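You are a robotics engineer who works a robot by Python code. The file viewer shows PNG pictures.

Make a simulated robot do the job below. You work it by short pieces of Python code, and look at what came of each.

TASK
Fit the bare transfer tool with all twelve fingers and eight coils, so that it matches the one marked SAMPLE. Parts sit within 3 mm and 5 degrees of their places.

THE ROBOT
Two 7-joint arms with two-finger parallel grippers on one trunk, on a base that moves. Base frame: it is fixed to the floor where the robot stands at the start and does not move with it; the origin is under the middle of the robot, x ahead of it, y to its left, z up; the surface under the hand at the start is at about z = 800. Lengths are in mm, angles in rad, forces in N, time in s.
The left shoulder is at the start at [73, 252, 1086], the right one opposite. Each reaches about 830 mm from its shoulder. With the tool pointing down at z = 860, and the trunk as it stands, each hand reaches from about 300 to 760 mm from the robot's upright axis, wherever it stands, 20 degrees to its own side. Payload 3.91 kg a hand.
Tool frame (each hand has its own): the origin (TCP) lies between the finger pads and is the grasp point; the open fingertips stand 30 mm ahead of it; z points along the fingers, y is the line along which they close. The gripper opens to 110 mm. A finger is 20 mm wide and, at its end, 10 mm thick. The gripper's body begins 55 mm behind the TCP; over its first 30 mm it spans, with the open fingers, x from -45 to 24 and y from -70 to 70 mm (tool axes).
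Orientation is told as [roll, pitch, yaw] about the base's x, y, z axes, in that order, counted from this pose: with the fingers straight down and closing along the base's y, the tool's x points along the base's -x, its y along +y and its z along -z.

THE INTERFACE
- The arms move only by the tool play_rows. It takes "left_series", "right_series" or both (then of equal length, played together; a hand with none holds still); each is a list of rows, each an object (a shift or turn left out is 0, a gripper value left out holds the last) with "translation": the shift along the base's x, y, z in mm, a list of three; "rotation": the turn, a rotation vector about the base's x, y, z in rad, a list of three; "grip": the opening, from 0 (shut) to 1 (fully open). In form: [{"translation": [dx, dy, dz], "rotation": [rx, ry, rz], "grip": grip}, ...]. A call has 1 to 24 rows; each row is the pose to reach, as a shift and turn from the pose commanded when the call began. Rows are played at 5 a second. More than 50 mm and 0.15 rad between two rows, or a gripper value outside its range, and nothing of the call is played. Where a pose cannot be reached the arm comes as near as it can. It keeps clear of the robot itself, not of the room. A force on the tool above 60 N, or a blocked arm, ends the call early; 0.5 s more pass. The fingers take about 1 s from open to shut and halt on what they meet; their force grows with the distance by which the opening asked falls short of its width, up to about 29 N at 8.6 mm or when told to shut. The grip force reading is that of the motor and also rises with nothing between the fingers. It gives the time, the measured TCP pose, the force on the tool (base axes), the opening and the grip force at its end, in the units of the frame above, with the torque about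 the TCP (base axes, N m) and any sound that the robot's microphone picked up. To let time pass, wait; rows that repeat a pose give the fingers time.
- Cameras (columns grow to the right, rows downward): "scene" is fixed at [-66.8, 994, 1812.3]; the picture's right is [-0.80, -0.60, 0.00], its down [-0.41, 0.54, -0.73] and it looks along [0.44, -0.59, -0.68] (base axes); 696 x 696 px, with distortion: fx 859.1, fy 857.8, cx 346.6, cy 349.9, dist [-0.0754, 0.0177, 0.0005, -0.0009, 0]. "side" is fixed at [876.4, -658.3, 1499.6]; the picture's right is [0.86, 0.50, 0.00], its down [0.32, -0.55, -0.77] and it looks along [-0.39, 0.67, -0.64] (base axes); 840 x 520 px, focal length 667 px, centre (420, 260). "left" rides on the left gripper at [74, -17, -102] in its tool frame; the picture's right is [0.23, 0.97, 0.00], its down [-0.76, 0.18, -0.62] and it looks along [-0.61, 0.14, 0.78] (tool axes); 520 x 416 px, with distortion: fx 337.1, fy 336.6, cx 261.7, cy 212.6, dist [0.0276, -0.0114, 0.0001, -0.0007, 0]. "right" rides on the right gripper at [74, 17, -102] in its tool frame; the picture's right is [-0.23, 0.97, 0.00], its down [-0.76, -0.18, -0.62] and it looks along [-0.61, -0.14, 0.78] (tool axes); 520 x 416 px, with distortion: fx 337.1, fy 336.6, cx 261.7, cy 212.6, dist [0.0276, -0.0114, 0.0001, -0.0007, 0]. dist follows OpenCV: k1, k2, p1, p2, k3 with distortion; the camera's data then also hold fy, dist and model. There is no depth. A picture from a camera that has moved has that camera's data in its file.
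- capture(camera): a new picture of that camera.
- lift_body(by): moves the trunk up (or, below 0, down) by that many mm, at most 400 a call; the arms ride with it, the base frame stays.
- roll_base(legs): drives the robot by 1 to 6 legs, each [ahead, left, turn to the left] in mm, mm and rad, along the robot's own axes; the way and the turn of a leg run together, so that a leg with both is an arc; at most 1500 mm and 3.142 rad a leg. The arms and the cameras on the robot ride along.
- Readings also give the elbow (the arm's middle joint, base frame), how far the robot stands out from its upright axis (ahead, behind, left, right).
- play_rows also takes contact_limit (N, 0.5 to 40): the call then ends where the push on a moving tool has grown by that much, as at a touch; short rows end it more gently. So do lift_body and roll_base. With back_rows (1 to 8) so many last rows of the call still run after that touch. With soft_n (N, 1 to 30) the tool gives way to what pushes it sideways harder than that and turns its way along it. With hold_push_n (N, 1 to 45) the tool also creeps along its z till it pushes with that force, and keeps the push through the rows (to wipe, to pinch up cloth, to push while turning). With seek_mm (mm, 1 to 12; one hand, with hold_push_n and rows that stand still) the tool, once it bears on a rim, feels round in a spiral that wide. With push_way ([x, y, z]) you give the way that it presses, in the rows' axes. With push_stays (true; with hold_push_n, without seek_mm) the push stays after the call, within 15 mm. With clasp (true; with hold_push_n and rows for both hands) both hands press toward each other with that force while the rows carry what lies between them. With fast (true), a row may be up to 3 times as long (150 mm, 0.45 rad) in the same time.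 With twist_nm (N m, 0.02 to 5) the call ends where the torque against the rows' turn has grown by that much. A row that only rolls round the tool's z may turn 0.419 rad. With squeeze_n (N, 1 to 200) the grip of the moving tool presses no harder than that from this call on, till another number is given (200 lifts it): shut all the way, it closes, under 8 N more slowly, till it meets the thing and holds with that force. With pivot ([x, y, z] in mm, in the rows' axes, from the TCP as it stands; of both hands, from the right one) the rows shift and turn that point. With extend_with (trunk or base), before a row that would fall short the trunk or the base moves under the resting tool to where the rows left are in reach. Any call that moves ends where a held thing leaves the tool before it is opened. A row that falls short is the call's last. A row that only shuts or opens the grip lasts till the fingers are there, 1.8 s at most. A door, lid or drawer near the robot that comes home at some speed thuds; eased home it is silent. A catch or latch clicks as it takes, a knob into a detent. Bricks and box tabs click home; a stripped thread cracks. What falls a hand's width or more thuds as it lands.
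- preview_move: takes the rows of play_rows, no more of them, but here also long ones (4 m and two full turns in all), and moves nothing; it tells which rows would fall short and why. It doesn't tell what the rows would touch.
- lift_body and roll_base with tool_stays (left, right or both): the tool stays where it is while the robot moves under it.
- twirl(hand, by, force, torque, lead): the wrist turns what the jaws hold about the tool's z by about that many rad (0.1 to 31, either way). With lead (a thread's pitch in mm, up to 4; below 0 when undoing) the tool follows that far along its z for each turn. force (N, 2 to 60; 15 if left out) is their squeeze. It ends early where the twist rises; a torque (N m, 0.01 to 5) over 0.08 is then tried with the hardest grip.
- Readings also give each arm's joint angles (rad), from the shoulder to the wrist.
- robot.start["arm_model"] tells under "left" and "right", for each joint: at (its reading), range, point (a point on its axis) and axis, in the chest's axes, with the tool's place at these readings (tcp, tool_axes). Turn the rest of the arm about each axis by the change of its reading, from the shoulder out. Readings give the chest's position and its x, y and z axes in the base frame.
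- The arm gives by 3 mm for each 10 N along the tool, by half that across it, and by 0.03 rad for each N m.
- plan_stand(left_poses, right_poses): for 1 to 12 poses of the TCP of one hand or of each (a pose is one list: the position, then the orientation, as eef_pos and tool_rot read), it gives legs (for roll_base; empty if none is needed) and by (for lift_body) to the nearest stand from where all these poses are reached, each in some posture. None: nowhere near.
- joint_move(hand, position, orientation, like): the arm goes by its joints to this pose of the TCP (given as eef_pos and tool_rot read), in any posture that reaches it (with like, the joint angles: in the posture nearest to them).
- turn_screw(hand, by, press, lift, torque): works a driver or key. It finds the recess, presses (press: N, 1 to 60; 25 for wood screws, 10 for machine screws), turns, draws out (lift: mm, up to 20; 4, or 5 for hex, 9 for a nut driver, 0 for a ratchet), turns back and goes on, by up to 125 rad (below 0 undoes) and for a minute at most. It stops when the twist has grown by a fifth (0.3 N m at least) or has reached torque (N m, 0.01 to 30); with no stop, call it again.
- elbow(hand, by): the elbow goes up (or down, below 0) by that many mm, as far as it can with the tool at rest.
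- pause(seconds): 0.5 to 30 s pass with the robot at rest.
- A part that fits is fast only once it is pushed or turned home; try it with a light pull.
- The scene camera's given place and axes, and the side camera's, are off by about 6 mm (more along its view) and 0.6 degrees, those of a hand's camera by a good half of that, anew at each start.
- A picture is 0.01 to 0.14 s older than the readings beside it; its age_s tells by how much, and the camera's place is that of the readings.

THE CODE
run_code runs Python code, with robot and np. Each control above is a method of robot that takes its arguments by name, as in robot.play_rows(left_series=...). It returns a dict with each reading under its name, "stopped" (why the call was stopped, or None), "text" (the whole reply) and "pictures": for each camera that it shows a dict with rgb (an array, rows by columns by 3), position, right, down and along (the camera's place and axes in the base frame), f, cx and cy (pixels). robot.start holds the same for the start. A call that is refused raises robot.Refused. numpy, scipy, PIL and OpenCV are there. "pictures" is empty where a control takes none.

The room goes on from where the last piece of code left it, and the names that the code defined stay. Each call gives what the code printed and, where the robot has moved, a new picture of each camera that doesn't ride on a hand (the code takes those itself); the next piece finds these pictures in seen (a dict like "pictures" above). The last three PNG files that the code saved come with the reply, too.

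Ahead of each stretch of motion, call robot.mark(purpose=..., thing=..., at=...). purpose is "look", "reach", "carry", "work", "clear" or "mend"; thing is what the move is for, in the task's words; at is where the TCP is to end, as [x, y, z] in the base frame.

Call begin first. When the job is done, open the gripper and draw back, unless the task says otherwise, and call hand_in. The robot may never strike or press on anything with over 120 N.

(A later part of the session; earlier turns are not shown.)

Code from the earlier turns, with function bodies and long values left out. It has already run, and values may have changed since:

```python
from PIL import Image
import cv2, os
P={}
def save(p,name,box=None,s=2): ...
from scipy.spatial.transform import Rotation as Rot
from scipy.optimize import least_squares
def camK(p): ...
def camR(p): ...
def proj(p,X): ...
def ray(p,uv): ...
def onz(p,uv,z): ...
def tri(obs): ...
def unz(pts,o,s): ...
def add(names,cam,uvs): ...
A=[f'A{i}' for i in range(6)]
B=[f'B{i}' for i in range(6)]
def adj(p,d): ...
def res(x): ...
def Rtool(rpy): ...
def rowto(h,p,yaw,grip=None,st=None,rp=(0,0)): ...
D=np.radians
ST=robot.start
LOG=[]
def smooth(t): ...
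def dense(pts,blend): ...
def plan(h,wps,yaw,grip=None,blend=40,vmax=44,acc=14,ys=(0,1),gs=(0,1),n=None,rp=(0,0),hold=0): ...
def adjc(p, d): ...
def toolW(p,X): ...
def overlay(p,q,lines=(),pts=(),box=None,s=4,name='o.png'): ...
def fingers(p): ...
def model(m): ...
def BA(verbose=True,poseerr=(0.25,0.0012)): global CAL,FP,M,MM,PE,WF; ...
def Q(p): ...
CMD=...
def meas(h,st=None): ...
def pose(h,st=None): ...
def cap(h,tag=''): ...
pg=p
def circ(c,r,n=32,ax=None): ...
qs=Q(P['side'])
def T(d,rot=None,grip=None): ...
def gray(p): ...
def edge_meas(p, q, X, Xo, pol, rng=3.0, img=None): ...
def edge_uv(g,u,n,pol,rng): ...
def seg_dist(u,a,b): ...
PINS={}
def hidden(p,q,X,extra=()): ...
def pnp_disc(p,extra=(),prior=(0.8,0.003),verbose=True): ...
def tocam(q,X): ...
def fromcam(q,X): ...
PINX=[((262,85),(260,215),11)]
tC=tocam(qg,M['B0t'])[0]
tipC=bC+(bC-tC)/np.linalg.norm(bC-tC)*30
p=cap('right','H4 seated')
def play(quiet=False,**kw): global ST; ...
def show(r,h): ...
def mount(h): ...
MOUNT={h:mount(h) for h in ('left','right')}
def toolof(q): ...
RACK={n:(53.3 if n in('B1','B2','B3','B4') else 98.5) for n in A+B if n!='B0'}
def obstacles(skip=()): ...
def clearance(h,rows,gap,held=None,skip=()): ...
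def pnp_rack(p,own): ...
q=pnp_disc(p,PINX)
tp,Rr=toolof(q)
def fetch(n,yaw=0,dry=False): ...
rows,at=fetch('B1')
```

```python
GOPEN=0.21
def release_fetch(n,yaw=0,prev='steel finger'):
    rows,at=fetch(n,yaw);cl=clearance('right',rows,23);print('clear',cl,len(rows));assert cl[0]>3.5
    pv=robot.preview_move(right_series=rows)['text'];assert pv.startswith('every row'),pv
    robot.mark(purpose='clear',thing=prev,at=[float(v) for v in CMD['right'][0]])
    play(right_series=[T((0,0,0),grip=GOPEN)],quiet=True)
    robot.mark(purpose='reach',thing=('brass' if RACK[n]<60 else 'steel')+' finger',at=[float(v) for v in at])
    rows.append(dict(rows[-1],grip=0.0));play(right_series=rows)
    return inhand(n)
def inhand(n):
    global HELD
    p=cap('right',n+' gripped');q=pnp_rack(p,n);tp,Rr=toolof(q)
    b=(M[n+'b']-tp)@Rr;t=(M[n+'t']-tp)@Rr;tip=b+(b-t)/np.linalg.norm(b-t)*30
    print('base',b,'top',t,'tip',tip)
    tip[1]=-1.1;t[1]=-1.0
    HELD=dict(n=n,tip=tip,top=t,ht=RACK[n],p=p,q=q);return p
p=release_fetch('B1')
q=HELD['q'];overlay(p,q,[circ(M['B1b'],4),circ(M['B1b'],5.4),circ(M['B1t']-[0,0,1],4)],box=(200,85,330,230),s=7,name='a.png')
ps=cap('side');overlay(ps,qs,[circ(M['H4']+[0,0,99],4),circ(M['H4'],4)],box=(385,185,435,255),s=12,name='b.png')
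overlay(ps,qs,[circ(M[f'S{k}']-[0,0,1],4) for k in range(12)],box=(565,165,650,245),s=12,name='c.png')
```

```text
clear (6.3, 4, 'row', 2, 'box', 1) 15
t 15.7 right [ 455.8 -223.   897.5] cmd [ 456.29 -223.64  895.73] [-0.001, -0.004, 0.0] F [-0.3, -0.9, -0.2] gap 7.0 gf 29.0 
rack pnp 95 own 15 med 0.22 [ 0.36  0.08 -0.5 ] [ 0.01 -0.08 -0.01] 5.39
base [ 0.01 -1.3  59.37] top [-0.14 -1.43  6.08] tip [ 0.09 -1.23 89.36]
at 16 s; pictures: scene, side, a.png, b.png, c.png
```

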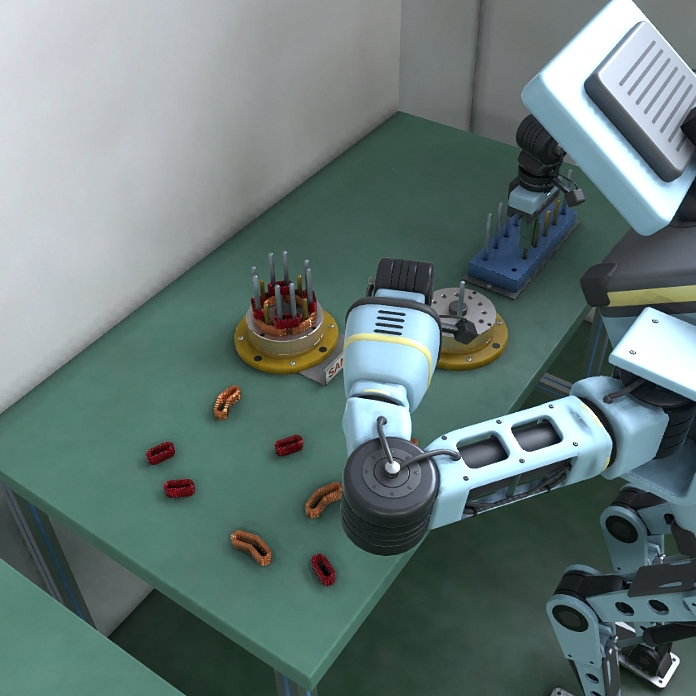

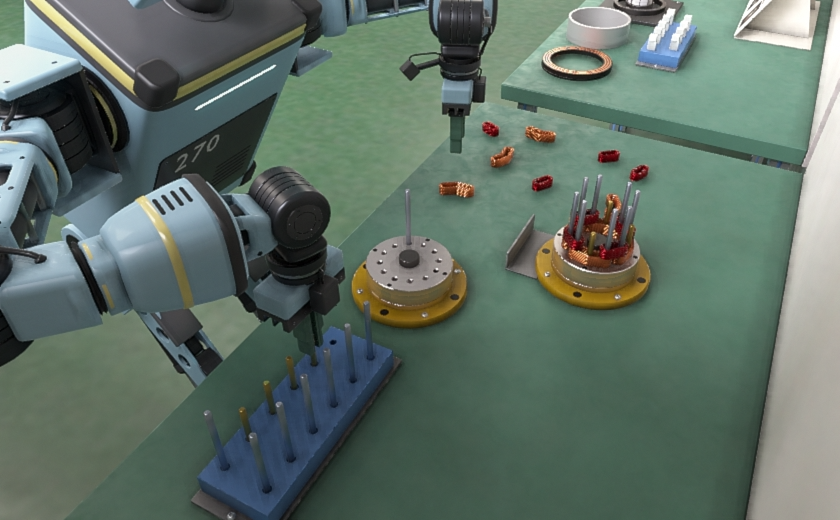

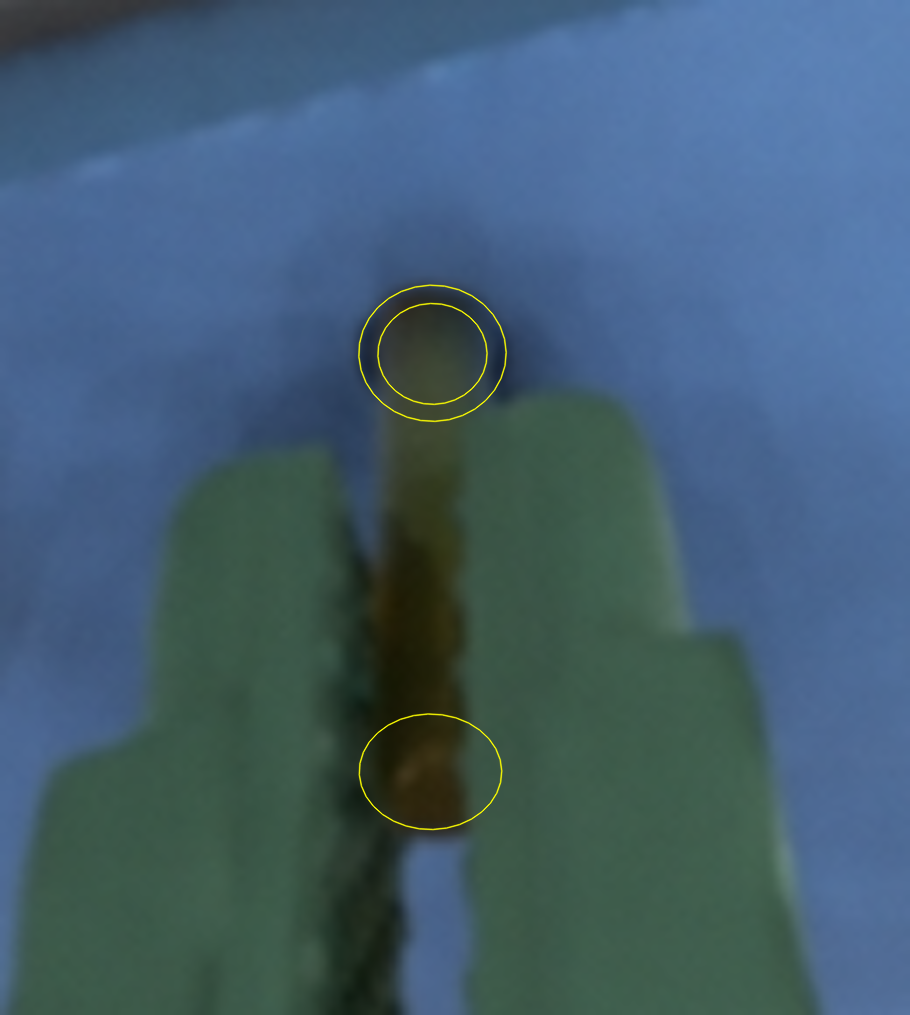

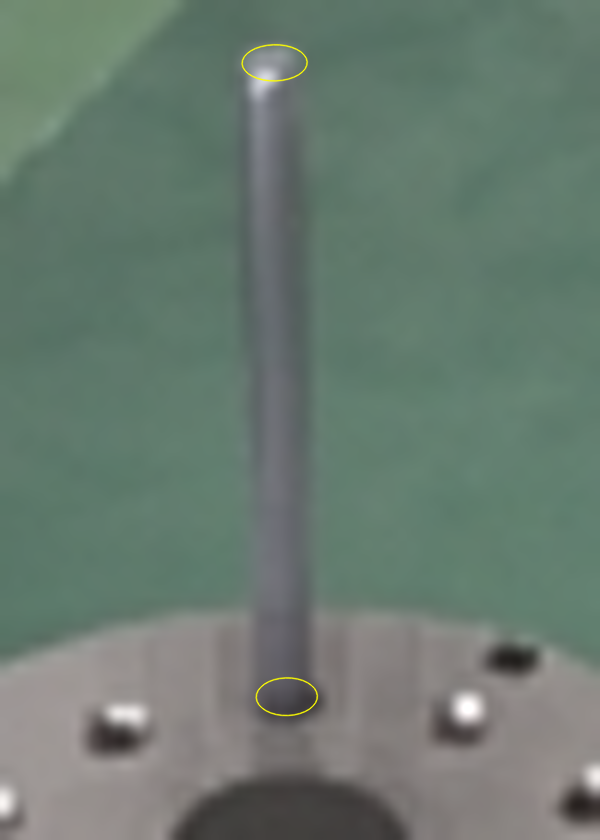

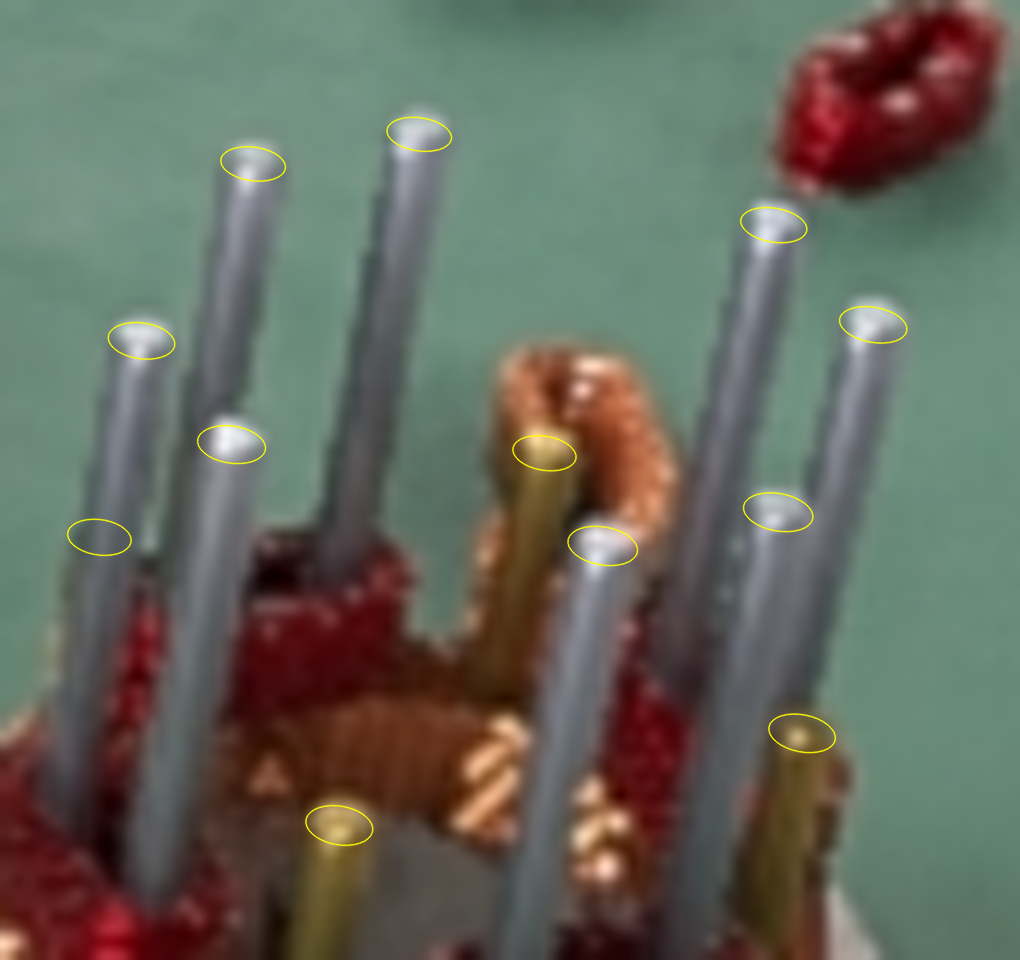

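```python
BIAS=np.zeros(3)
def carry(k,yaw,via=None,zc=None):
    n=HELD['n'];tip=HELD['tip'];Rt=Rtool([0,0,yaw]);c=CMD['right'][0];ht=RACK.pop(n)
    h=M[f'H{k}'];e=h+[0,0,4.5]-Rt@tip+BIAS
    zc=(zc or 888)+tip[2]
    wps=[(c[0],c[1],zc)]+([(via[0],via[1],zc)] if via is not None else [])+[(e[0],e[1],zc),e]
    up=zc-c[2]
    rows=plan('right',wps,yaw,blend=[(up-40,50)]+([40] if via is not None else [])+[(30,min(16,(zc-e[2])-12))],acc=12,ys=(0.2,0.85))
    cl=clearance('right',rows,8,held=tip[2]);print('clear',cl,len(rows))
    pv=robot.preview_move(right_series=rows)['text']
    if cl[0]<4 or not pv.startswith('every row'): RACK[n]=ht;raise Exception(str(cl)+pv)
    robot.mark(purpose='carry',thing=('brass' if ht<60 else 'steel')+' finger',at=[float(e[0]),float(e[1]),float(e[2]-34)])
    play(right_series=rows)
    return measure(k)
def measure(k,pic=True):
    p=cap('right',f'H{k}');tip=HELD['tip'];q0=Q(p);tp,Rr=toolof(q0);u=proj(q0,[tp+Rr@tip,tp+Rr@HELD['top']])
    q=pnp_disc(p,[(u[0],u[1],10)]);tp,Rr=toolof(q);t=tp+Rr@tip;d=t-M[f'H{k}'];ax=Rr@(HELD['top']-tip);ax/=ax[2]
    print('tip-hole',d,'lean',ax[:2].round(3).tolist(),'tcp-cmd',tp-CMD['right'][0])
    if pic:
        a=overlay(p,q,[circ(t+[0,0,1.5],4),circ(t+ax*30,4),(circ(M[f'H{k}'],4.8),(255,0,0))],box=(u[0][0]-30,u[0][1]-25,u[0][0]+30,u[0][1]+45),s=9,name=None)
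        ps=cap('side');v=proj(qs,M[f'H{k}'])[0].astype(int)
        b=overlay(ps,qs,[circ(t+[0,0,1.5],4),circ(t+ax*30,4),(circ(M[f'H{k}'],4.8),(255,0,0))],box=(v[0]-18,v[1]-30,v[0]+18,v[1]+12),s=15,name=None)
        H=min(a.shape[0],b.shape[0]);Image.fromarray(np.hstack([a[:H],b[:H]])).save('m.png')
    return d
d=carry(3,0)
```

```text
clear (7.1, 4, 'row', 9, 'box', 1) 13
t 18.7 right [464.2  48.2 950.9] cmd [464.22  47.52 949.31] [-0.001, -0.004, 0.0] F [-0.2, -1.0, -0.6] gap 7.0 gf 28.8 
pnp 199 pts med 0.27 d [ 1.31  0.18 -0.23] [ 0.16 -0.12  0.02] [4.93 3.51]
tip-hole [-0.55  2.36  5.72] lean [-0.004, 0.002] tcp-cmd [-1.16  2.41  1.22]
at 19 s; pictures: scene, side, m.png
```

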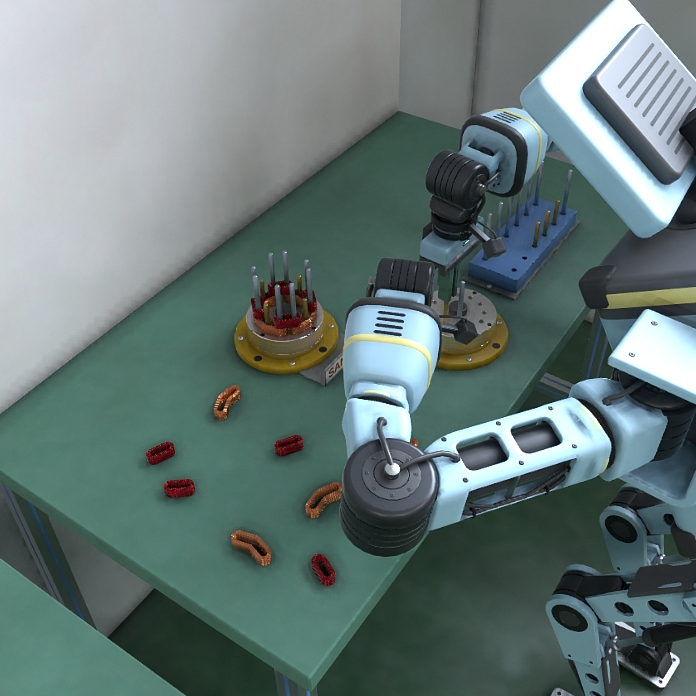

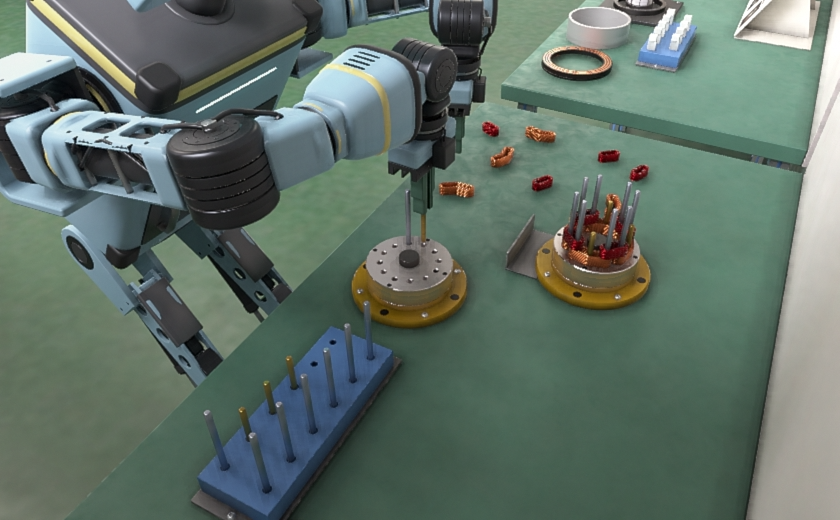

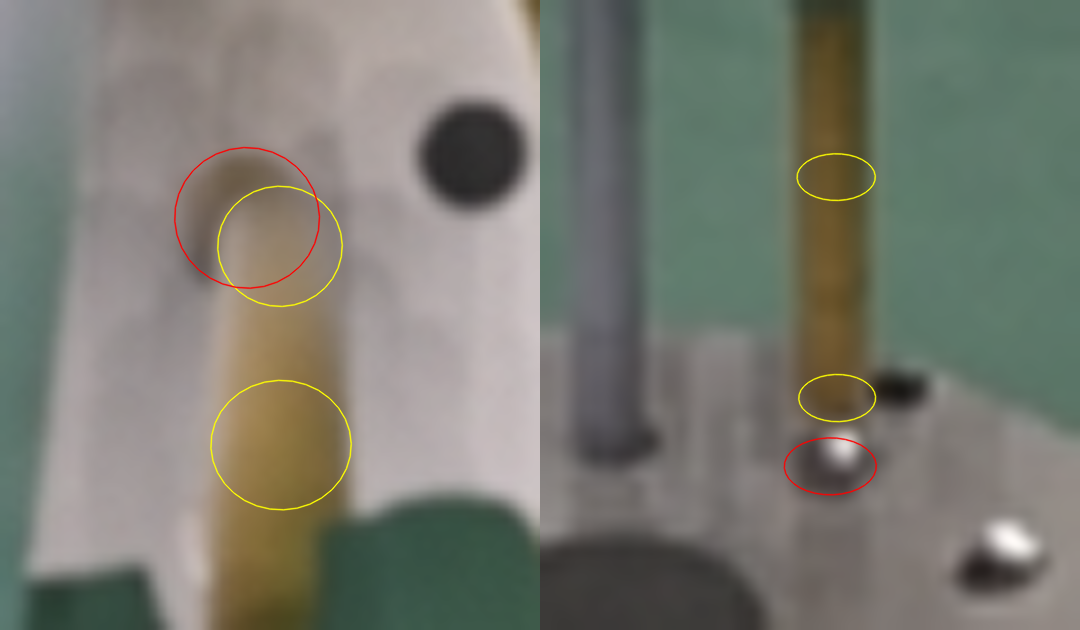

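```python
def insert(k,d,gain=0.9):
    cx,cy=-gain*d[0],-gain*d[1];h=d[2];c=CMD['right'][0]
    robot.mark(purpose='work',thing=('brass' if HELD['ht']<60 else 'steel')+' finger',at=[float(c[0]+cx),float(c[1]+cy),float(c[2]-h-30)])
    zs=[max(h-4,0.5),max(h-1.5,1.5),h+2,h+7,h+12,h+17,h+22,h+26,h+29,h+31,h+32.5,h+34]
    r=play(right_series=[T((cx,cy,-z)) for z in zs],contact_limit=6)
    d=measure(k,pic=False)
    if d[2]<-28.3: PINS[k]=55 if HELD['ht']<60 else 100;print('SEATED',k);return True
    print('NOT SEATED');measure(k);return False
BIAS=np.array([0.8,-1.6,-0.8])
ok=insert(3,d)
```

```text
t 21.6 right [464.3  46.9 915.1] cmd [464.71  45.4  915.1 ] [-0.001, -0.004, 0.0] F [0.1, -0.4, 0.2] gap 7.0 gf 29.0 STOP stopped in row 12 (right hand): the force on the tool changed by as much as
pnp 176 pts med 0.17 d [-0.25 -0.4  -0.28] [ 0.01 -0.04  0.01] [5.02 3.56]
tip-hole [ -0.08  -0.23 -30.28] lean [-0.0, 0.002] tcp-cmd [-0.85  2.   -0.57]
SEATED 3
at 22 s; pictures: scene, side
```

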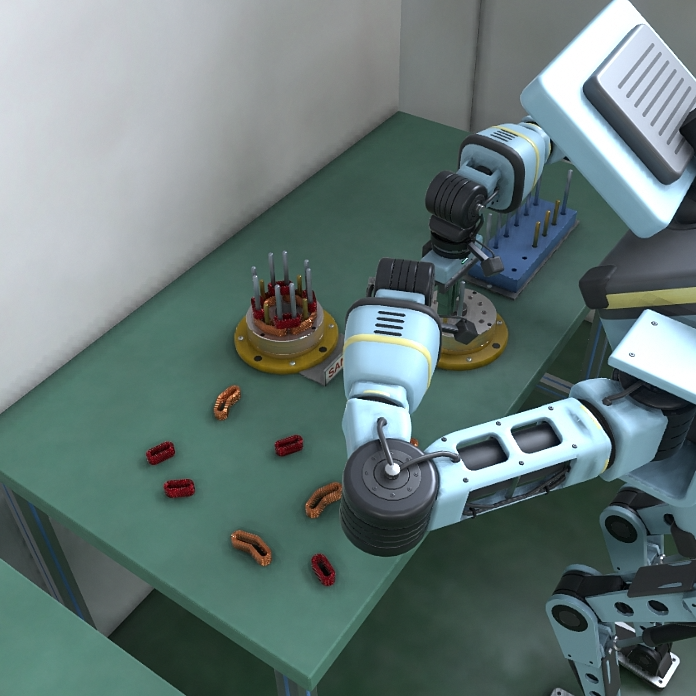

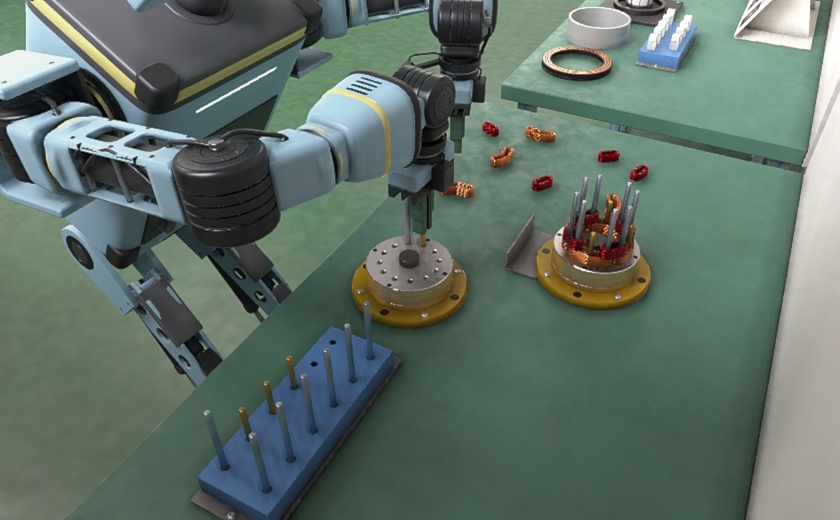

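```python
def fetch(n,yaw=0):
    brass=RACK[n]<60;b=M[n+'b'];zt=b[2]+RACK[n]+(5 if brass else -4.5);c=CMD['right'][0]
    for ztop in np.arange(max(c[2]+45,zt+60),1030,6):
        rows=plan('right',[(c[0],c[1],ztop),(b[0],b[1],ztop),(b[0],b[1],zt)],yaw,blend=[(20,45),(60,max(20,ztop-zt-55))],acc=13,ys=(0.15,0.85))
        if clearance('right',rows,23)[0]>=5.5: break
    return rows,[b[0],b[1],zt]
p=release_fetch('B2',prev='brass finger')
d=carry(0,0)
```

```text
clear (6.5, 3, 'row', 1, 'box', 1) 15
t 26.2 right [ 456.9 -267.8  896.8] cmd [ 458.33 -267.77  895.73] [0.001, -0.004, 0.0] F [0.6, 1.5, 0.2] gap 6.7 gf 28.8 
rack pnp 136 own 14 med 0.47 [-0.27  0.43 -0.87] [-0.04  0.03 -0.03] 5.12
base [-0.99 -0.14 58.47] top [-1.09 -0.14  5.19] tip [-0.93 -0.14 88.47]
clear (16.1, 'B3', 'row', 0, 'box', 2) 14
t 29.5 right [511.8   3.8 945.7] cmd [510.98   2.99 947.62] [-0.001, -0.004, 0.0] F [0.0, 0.1, -0.8] gap 6.7 gf 29.2 
pnp 138 pts med 0.14 d [-0.18  0.17 -0.97] [-0.01  0.02 -0.02] [5.13 3.53]
tip-hole [1.68 0.18 3.26] lean [-0.002, 0.002] tcp-cmd [ 0.55  1.89 -0.44]
at 29 s; pictures: scene, side, m.png
```

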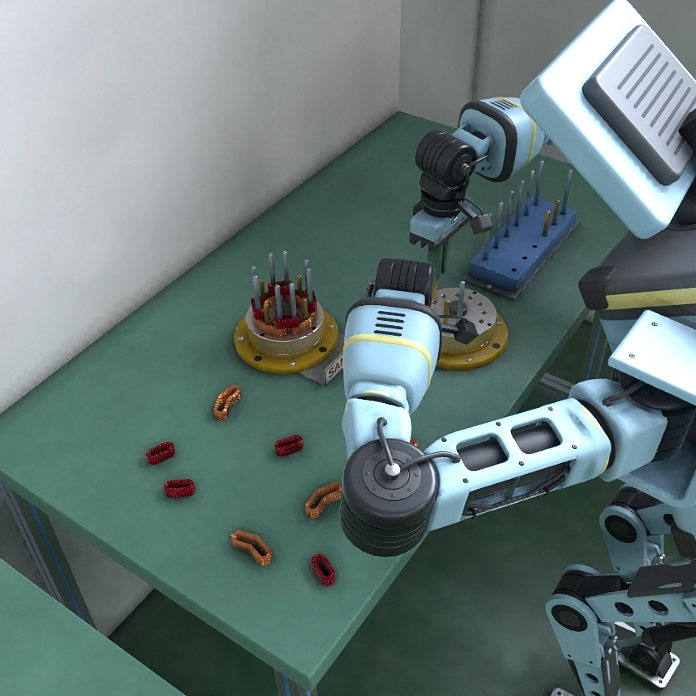

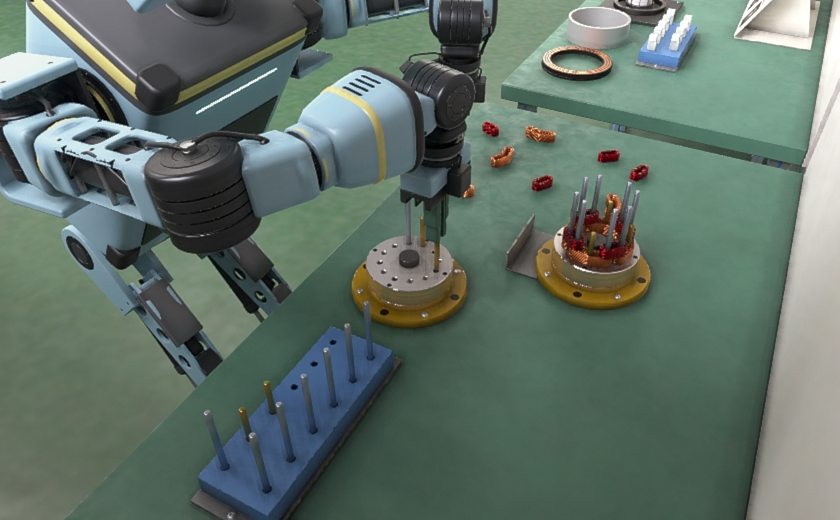

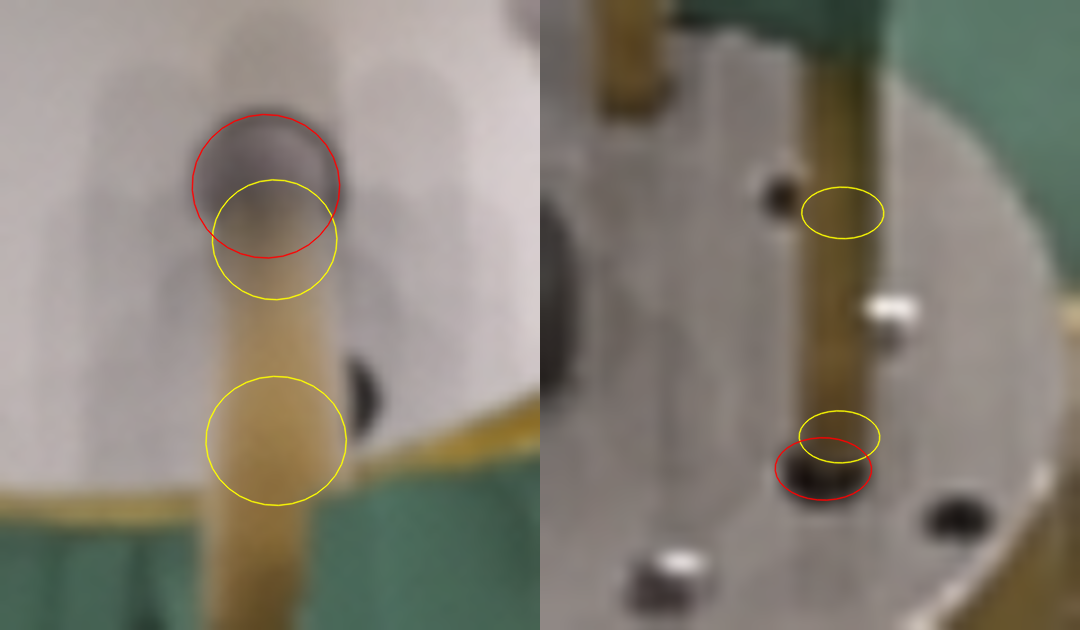

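```python
if insert(0,d):
    p=release_fetch('B3',prev='brass finger')
    d=carry(6,0)
```

```text
t 32.6 right [509.2   4.4 914.3] cmd [509.47   2.84 914.3 ] [-0.001, -0.005, 0.0] F [1.9, 0.8, -0.3] gap 6.7 gf 29.3 STOP stopped in row 12 (right hand): the force on the tool changed by as much as
pnp 125 pts med 0.09 d [ 0.38 -0.54  0.45] [ 0.02 -0.07 -0.04] [5.16 3.58]
tip-hole [ -0.3   -0.19 -30.53] lean [-0.003, 0.001] tcp-cmd [-0.03  1.51 -0.92]
SEATED 0
clear (6.8, 0, 'row', 0, 'box', 1) 15
t 37.6 right [ 459.5 -310.2  893.9] cmd [ 460.38 -311.9   895.73] [-0.001, -0.005, 0.0] F [-0.3, -1.0, 0.4] gap 6.6 gf 29.1 
rack pnp 125 own 13 med 0.49 [-0.31  1.01 -1.03] [-0.07 -0.12 -0.01] 5.02
base [-0.57 -1.76 57.67] top [-0.75 -1.8   4.38] tip [-0.48 -1.73 87.67]
clear (14.9, 4, 'row', 12, 'box', 3) 14
t 40.8 right [421.3   0.8 945.4] cmd [421.53  -1.06 946.82] [0.005, 0.001, 0.001] F [0.7, 0.1, 0.3] gap 6.6 gf 28.7 
pnp 154 pts med 0.27 d [ 1.01 -0.67 -0.84] [-0.04 -0.03 -0.1 ] [4.82 3.44]
tip-hole [0.49 0.77 1.63] lean [0.004, -0.004] tcp-cmd [-0.28  1.95 -2.07]
at 41 s; pictures: scene, side, m.png
```

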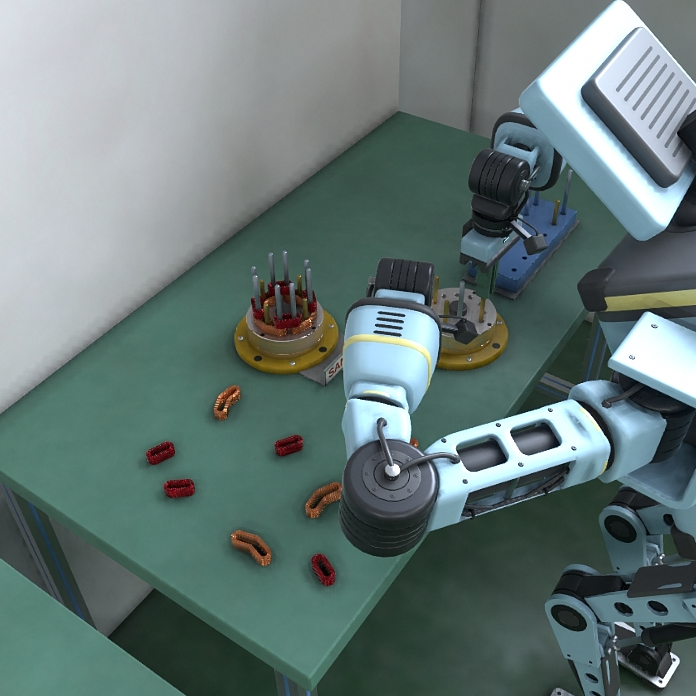

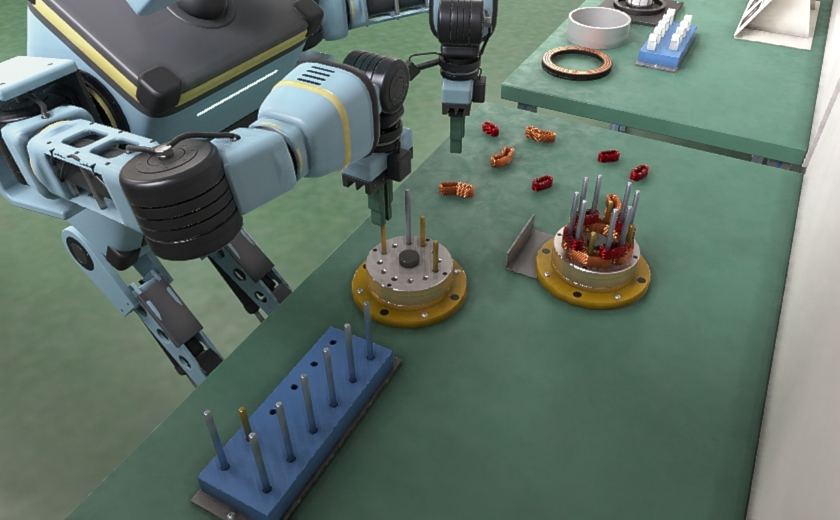

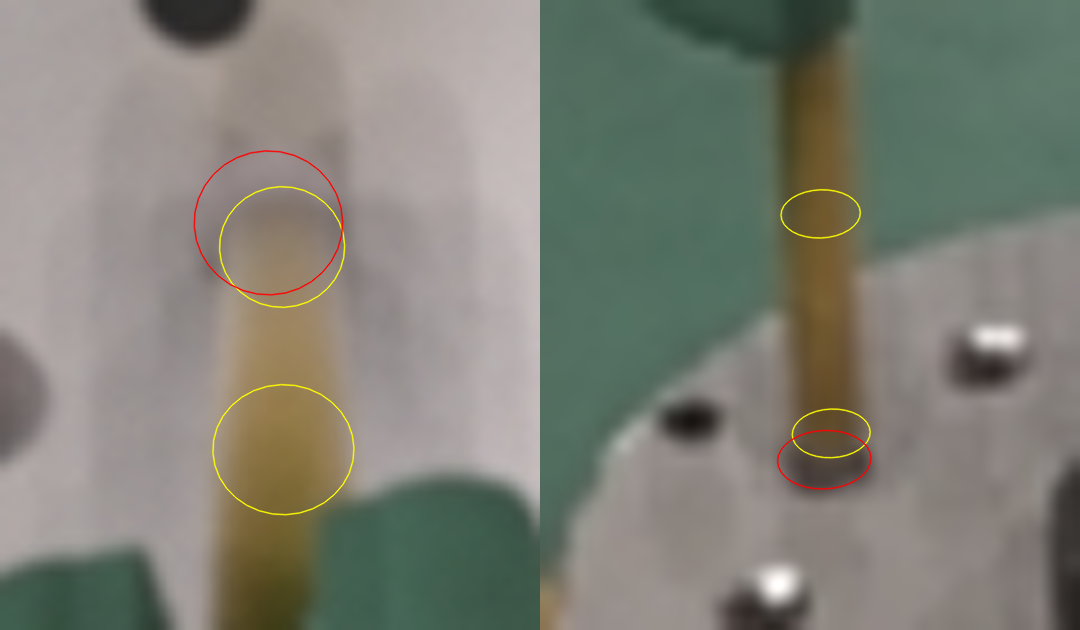

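```python
BIAS=np.array([0.3,-1.9,1.2])
if insert(6,d):
    p=release_fetch('B4',prev='brass finger')
    d=carry(9,0)
```

```text
t 44.0 right [419.4  -1.  912.3] cmd [421.09  -1.76 912.3 ] [0.005, -0.001, 0.001] F [-0.7, -0.6, 0.4] gap 6.6 gf 29.3 STOP stopped in row 12 (right hand): the force on the tool changed by as much as
pnp 112 pts med 0.17 d [-0.21 -0.73 -0.12] [ 0.05  0.09 -0.04] [4.83 3.43]
tip-hole [ -0.3   -0.26 -30.95] lean [0.003, -0.001] tcp-cmd [-0.72  1.87 -0.13]
SEATED 6
clear (5.7, 6, 'row', 2, 'box', 1) 16
t 48.5 right [ 461.6 -356.1  895.7] cmd [ 462.42 -356.03  895.73] [0.005, 0.002, 0.001] F [-0.1, 0.8, 0.6] gap 6.8 gf 28.9 
rack pnp 109 own 13 med 0.44 [-1.18  0.36 -0.6 ] [-0.16 -0.03  0.2 ] 4.99
base [-0.51 -0.05 59.83] top [-0.39  0.17  6.54] tip [-0.57 -0.17 89.83]
clear (14.7, 'B5', 'row', 0, 'box', 4) 14
t 51.8 right [466.  -43.5 952. ] cmd [467.92 -44.29 950.97] [0.005, 0.001, 0.001] F [-0.5, 0.2, -0.4] gap 6.8 gf 29.3 
pnp 133 pts med 0.4 d [-0.2   0.12 -0.97] [ 0.06  0.01 -0.08] [4.89 3.48]
tip-hole [-0.93 -0.11  6.71] lean [-0.001, -0.003] tcp-cmd [-1.12  1.39  1.01]
at 52 s; pictures: scene, side, m.png
```

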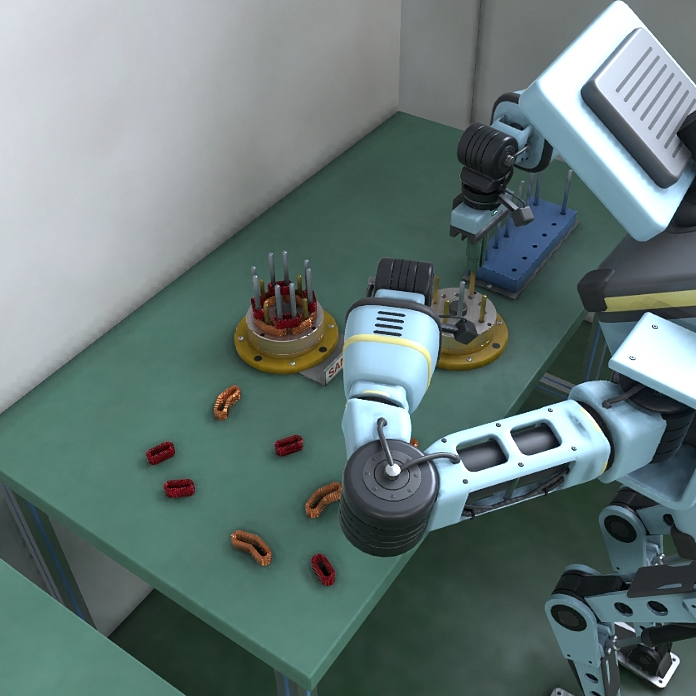

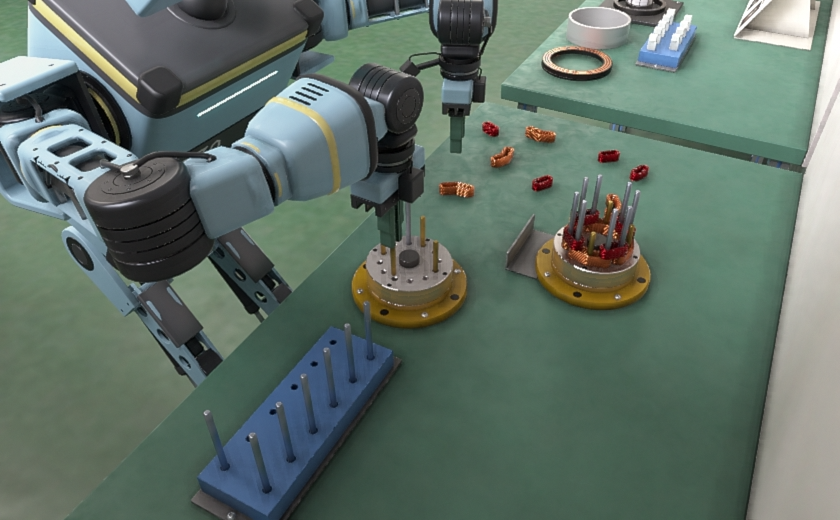

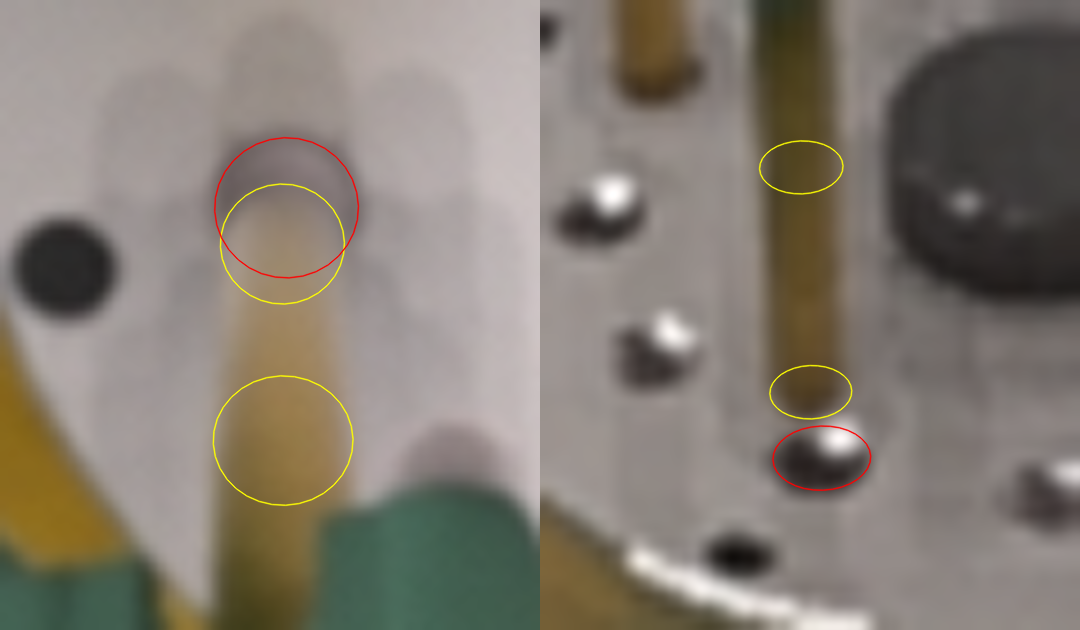

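```python
def carry(k,yaw):
    n=HELD['n'];tip=HELD['tip'];Rt=Rtool([0,0,yaw]);c=CMD['right'][0];ht=RACK.pop(n)
    h=M[f'H{k}'];e=h+[0,0,5.3]-Rt@tip+np.array([0.3,-0.7,0])+Rt@[0,-1.1,0]
    for z in np.arange(888,985,6):
        zc=z+tip[2];up=zc-c[2]
        rows=plan('right',[(c[0],c[1],zc),(e[0],e[1],zc),e],yaw,blend=[(up-40,60),(30,min(22,(zc-e[2])-12))],acc=12,ys=(0.2,0.8))
        cl=clearance('right',rows,8,held=tip[2])
        if cl[0]>=6.5: break
    print('clear',cl,len(rows),'tip height',z)
    pv=robot.preview_move(right_series=rows)['text']
    if cl[0]<5 or not pv.startswith('every row'): RACK[n]=ht;raise Exception(str(cl)+pv)
    robot.mark(purpose='carry',thing=('brass' if ht<60 else 'steel')+' finger',at=[float(e[0]),float(e[1]),float(e[2]-35)])
    play(right_series=rows)
    return measure(k)
if insert(9,d+[-0.3,0,0]):
    p=release_fetch('A0',yaw=D(-15),prev='brass finger')
    d=carry(1,D(-15))
```

```text
t 55.0 right [468.4 -44.3 914.1] cmd [469.02 -44.19 914.1 ] [0.005, 0.001, 0.001] F [0.3, -1.0, 0.9] gap 6.8 gf 28.9 STOP stopped in row 12 (right hand): the force on the tool changed by as much as
pnp 113 pts med 0.65 d [ 1.09 -0.55 -1.46] [-0.03 -0.03 -0.25] [4.58 3.52]
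tip-hole [  0.21  -0.15 -30.57] lean [-0.002, -0.004] tcp-cmd [-1.17  1.16  0.6 ]
SEATED 9
clear (6.8, 9, 'row', 1, 'box', 1) 12
t 58.8 right [ 513.3 -177.4  931.7] cmd [ 514.39 -176.73  931.43] [0.001, 0.0, -0.265] F [-0.6, 0.1, 0.7] gap 7.2 gf 29.0 
rack pnp 160 own 13 med 0.35 [-0.64  1.59 -0.39] [0.02 0.07 0.04] 5.1
base [ 0.18 -0.36 94.89] top [ 0.23 -0.09 -3.67] tip [  0.17  -0.44 124.89]
clear (7.7, 0, 'row', 10, 'box', 5) 14 tip height 924
t 62.0 right [503.   28.1 985.2] cmd [504.54  24.96 985.63] [0.001, 0.0, -0.265] F [0.3, 0.4, -1.3] gap 7.1 gf 28.5 
pnp 113 pts med 0.15 d [-0.22  0.28 -0.34] [ 0.07  0.1  -0.12] [5.03 3.5 ]
tip-hole [-0.91  0.5   4.56] lean [0.0, -0.0] tcp-cmd [-0.88  2.13 -0.74]
at 62 s; pictures: scene, side, m.png
```

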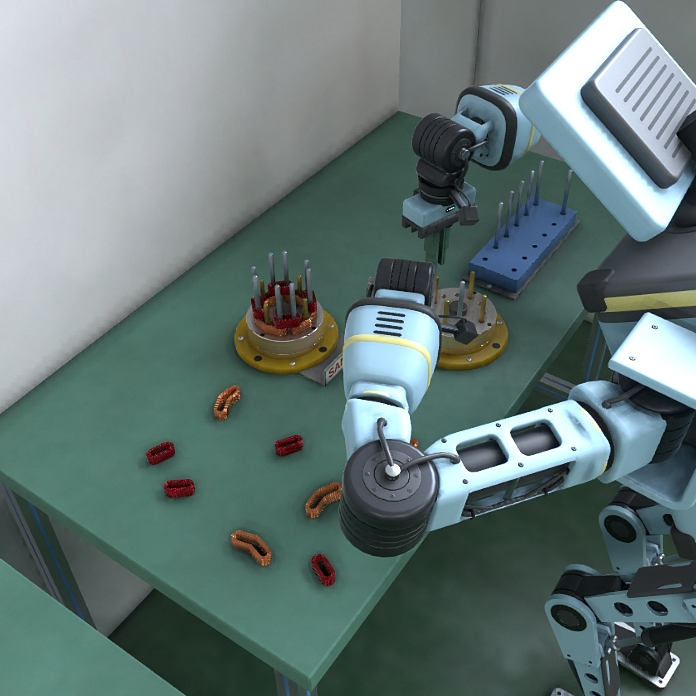

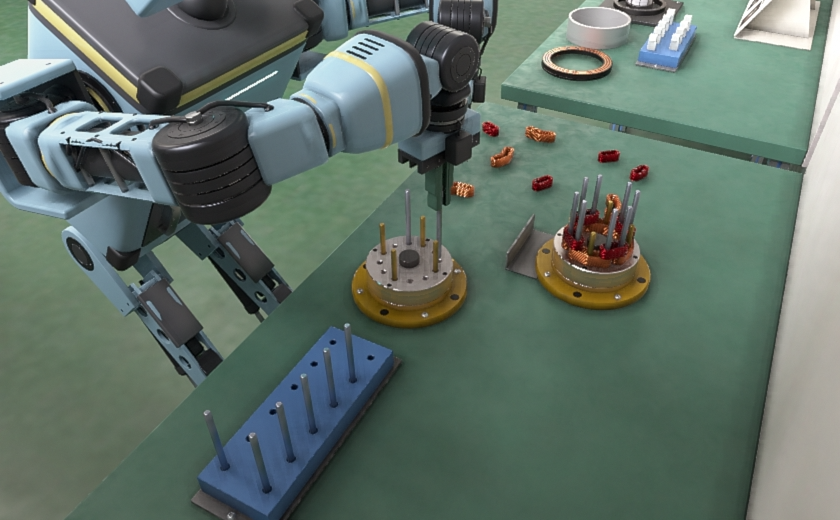

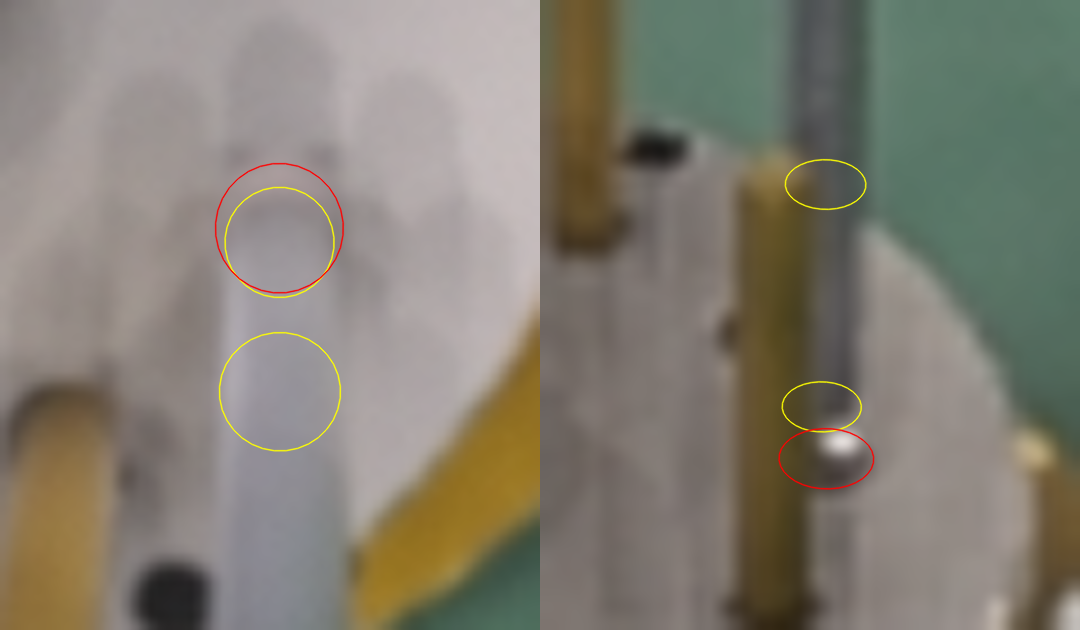

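```python
if insert(1,d):
    p=release_fetch('A1',yaw=D(-30))
    d=carry(2,D(-35))
```

```text
t 64.6 right [503.8  26.  950.6] cmd [505.36  24.51 947.08] [0.006, -0.001, -0.259] F [-0.9, 1.6, 3.7] gap 7.1 gf 29.5 
pnp 109 pts med 0.25 d [-0.29  0.07 -1.04] [ 0.1   0.13 -0.09] [4.98 3.62]
tip-hole [  0.16  -0.59 -30.9 ] lean [-0.005, -0.003] tcp-cmd [-1.23  1.16  2.36]
SEATED 1
clear (6.2, 1, 'row', 2, 'box', 1) 14
t 69.4 right [ 515.4 -220.9  930.3] cmd [ 516.44 -220.86  931.43] [0.004, -0.002, -0.521] F [0.1, -0.1, -0.2] gap 6.9 gf 29.1 
rack pnp 189 own 13 med 0.4 [-0.19  0.42 -0.69] [0.02 0.03 0.06] 4.94
base [-0.68 -0.42 94.15] top [-0.97 -0.13 -4.41] tip [ -0.59  -0.51 124.15]
clear (8.6, 1, 'row', 17, 'box', 0) 18 tip height 966
t 73.5 right [484.6  42.5 985.1] cmd [486.7   41.05 984.89] [0.004, 0.001, -0.61] F [0.4, -0.2, -0.3] gap 6.8 gf 29.1 
pnp 117 pts med 0.15 d [-0.19  0.15 -0.43] [ 0.05  0.09 -0.08] [5.01 3.52]
tip-hole [-0.89 -0.73  4.88] lean [0.001, -0.004] tcp-cmd [-0.75  0.54 -0.42]
at 73 s; pictures: scene, side, m.png
```

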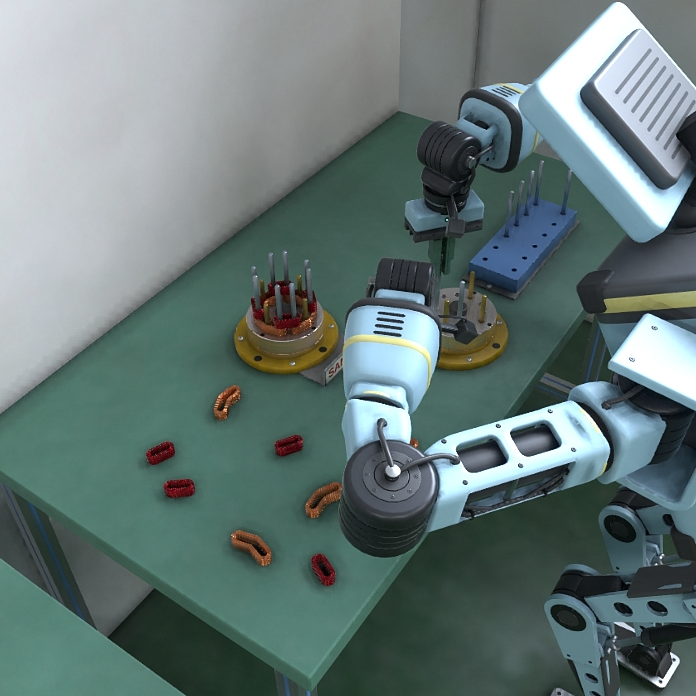

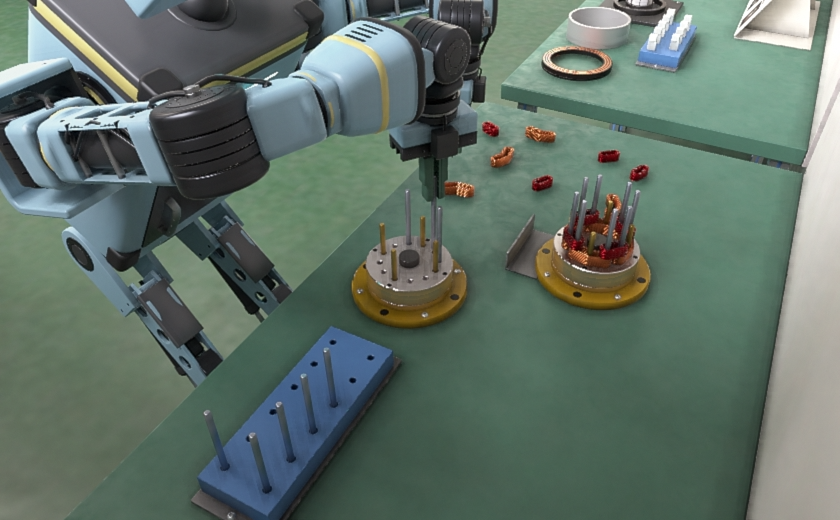

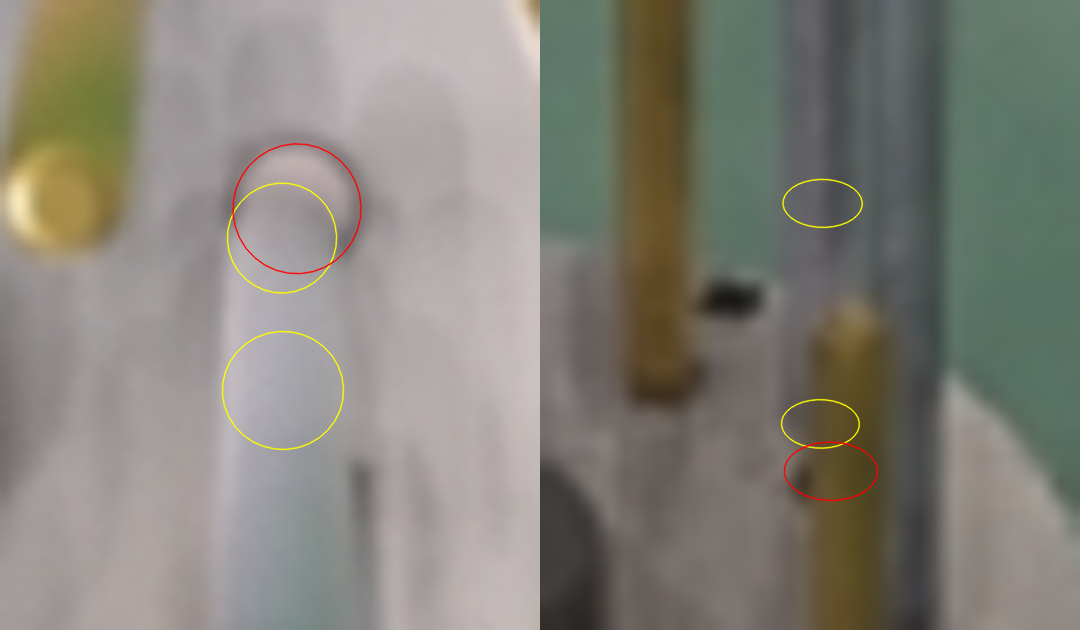

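```python
if insert(2,d):
    p=release_fetch('A2',yaw=D(5))
    d=carry(5,D(35))
```

```text
t 76.7 right [486.3  42.5 948.6] cmd [487.5  41.7 948.6] [0.004, 0.001, -0.61] F [0.1, -0.1, 0.3] gap 6.8 gf 29.1 STOP stopped in row 12 (right hand): the force on the tool changed by as much as
pnp 101 pts med 0.17 d [-0.13 -0.39 -0.27] [-0.03  0.01 -0.03] [5.01 3.62]
tip-hole [  0.2   -0.15 -31.03] lean [0.001, -0.005] tcp-cmd [-0.54  0.31 -0.03]
SEATED 2
clear (6.8, 2, 'row', 2, 'box', 1) 15
t 81.1 right [ 517.7 -263.7  929.9] cmd [ 518.48 -264.98  931.43] [-0.002, -0.005, 0.088] F [-0.4, 0.5, 0.5] gap 6.8 gf 29.2 
rack pnp 147 own 12 med 0.48 [-0.94  0.22 -0.99] [-0.03 -0.05  0.09] 4.96
base [-1.1  -1.46 94.07] top [-1.39 -1.33 -4.48] tip [ -1.01  -1.5  124.07]
clear (8.4, 6, 'row', 13, 'box', 5) 17 tip height 924
t 85.0 right [426.3  22.  984.1] cmd [425.69  20.9  984.82] [0.001, -0.004, 0.607] F [0.0, 1.2, -1.1] gap 6.7 gf 29.2 
pnp 120 pts med 0.2 d [ 0.44 -0.5  -0.55] [-0.06 -0.08 -0.04] [4.98 3.45]
tip-hole [0.02 0.73 4.27] lean [0.0, -0.003] tcp-cmd [-1.13  1.71 -1.03]
at 85 s; pictures: scene, side, m.png
```

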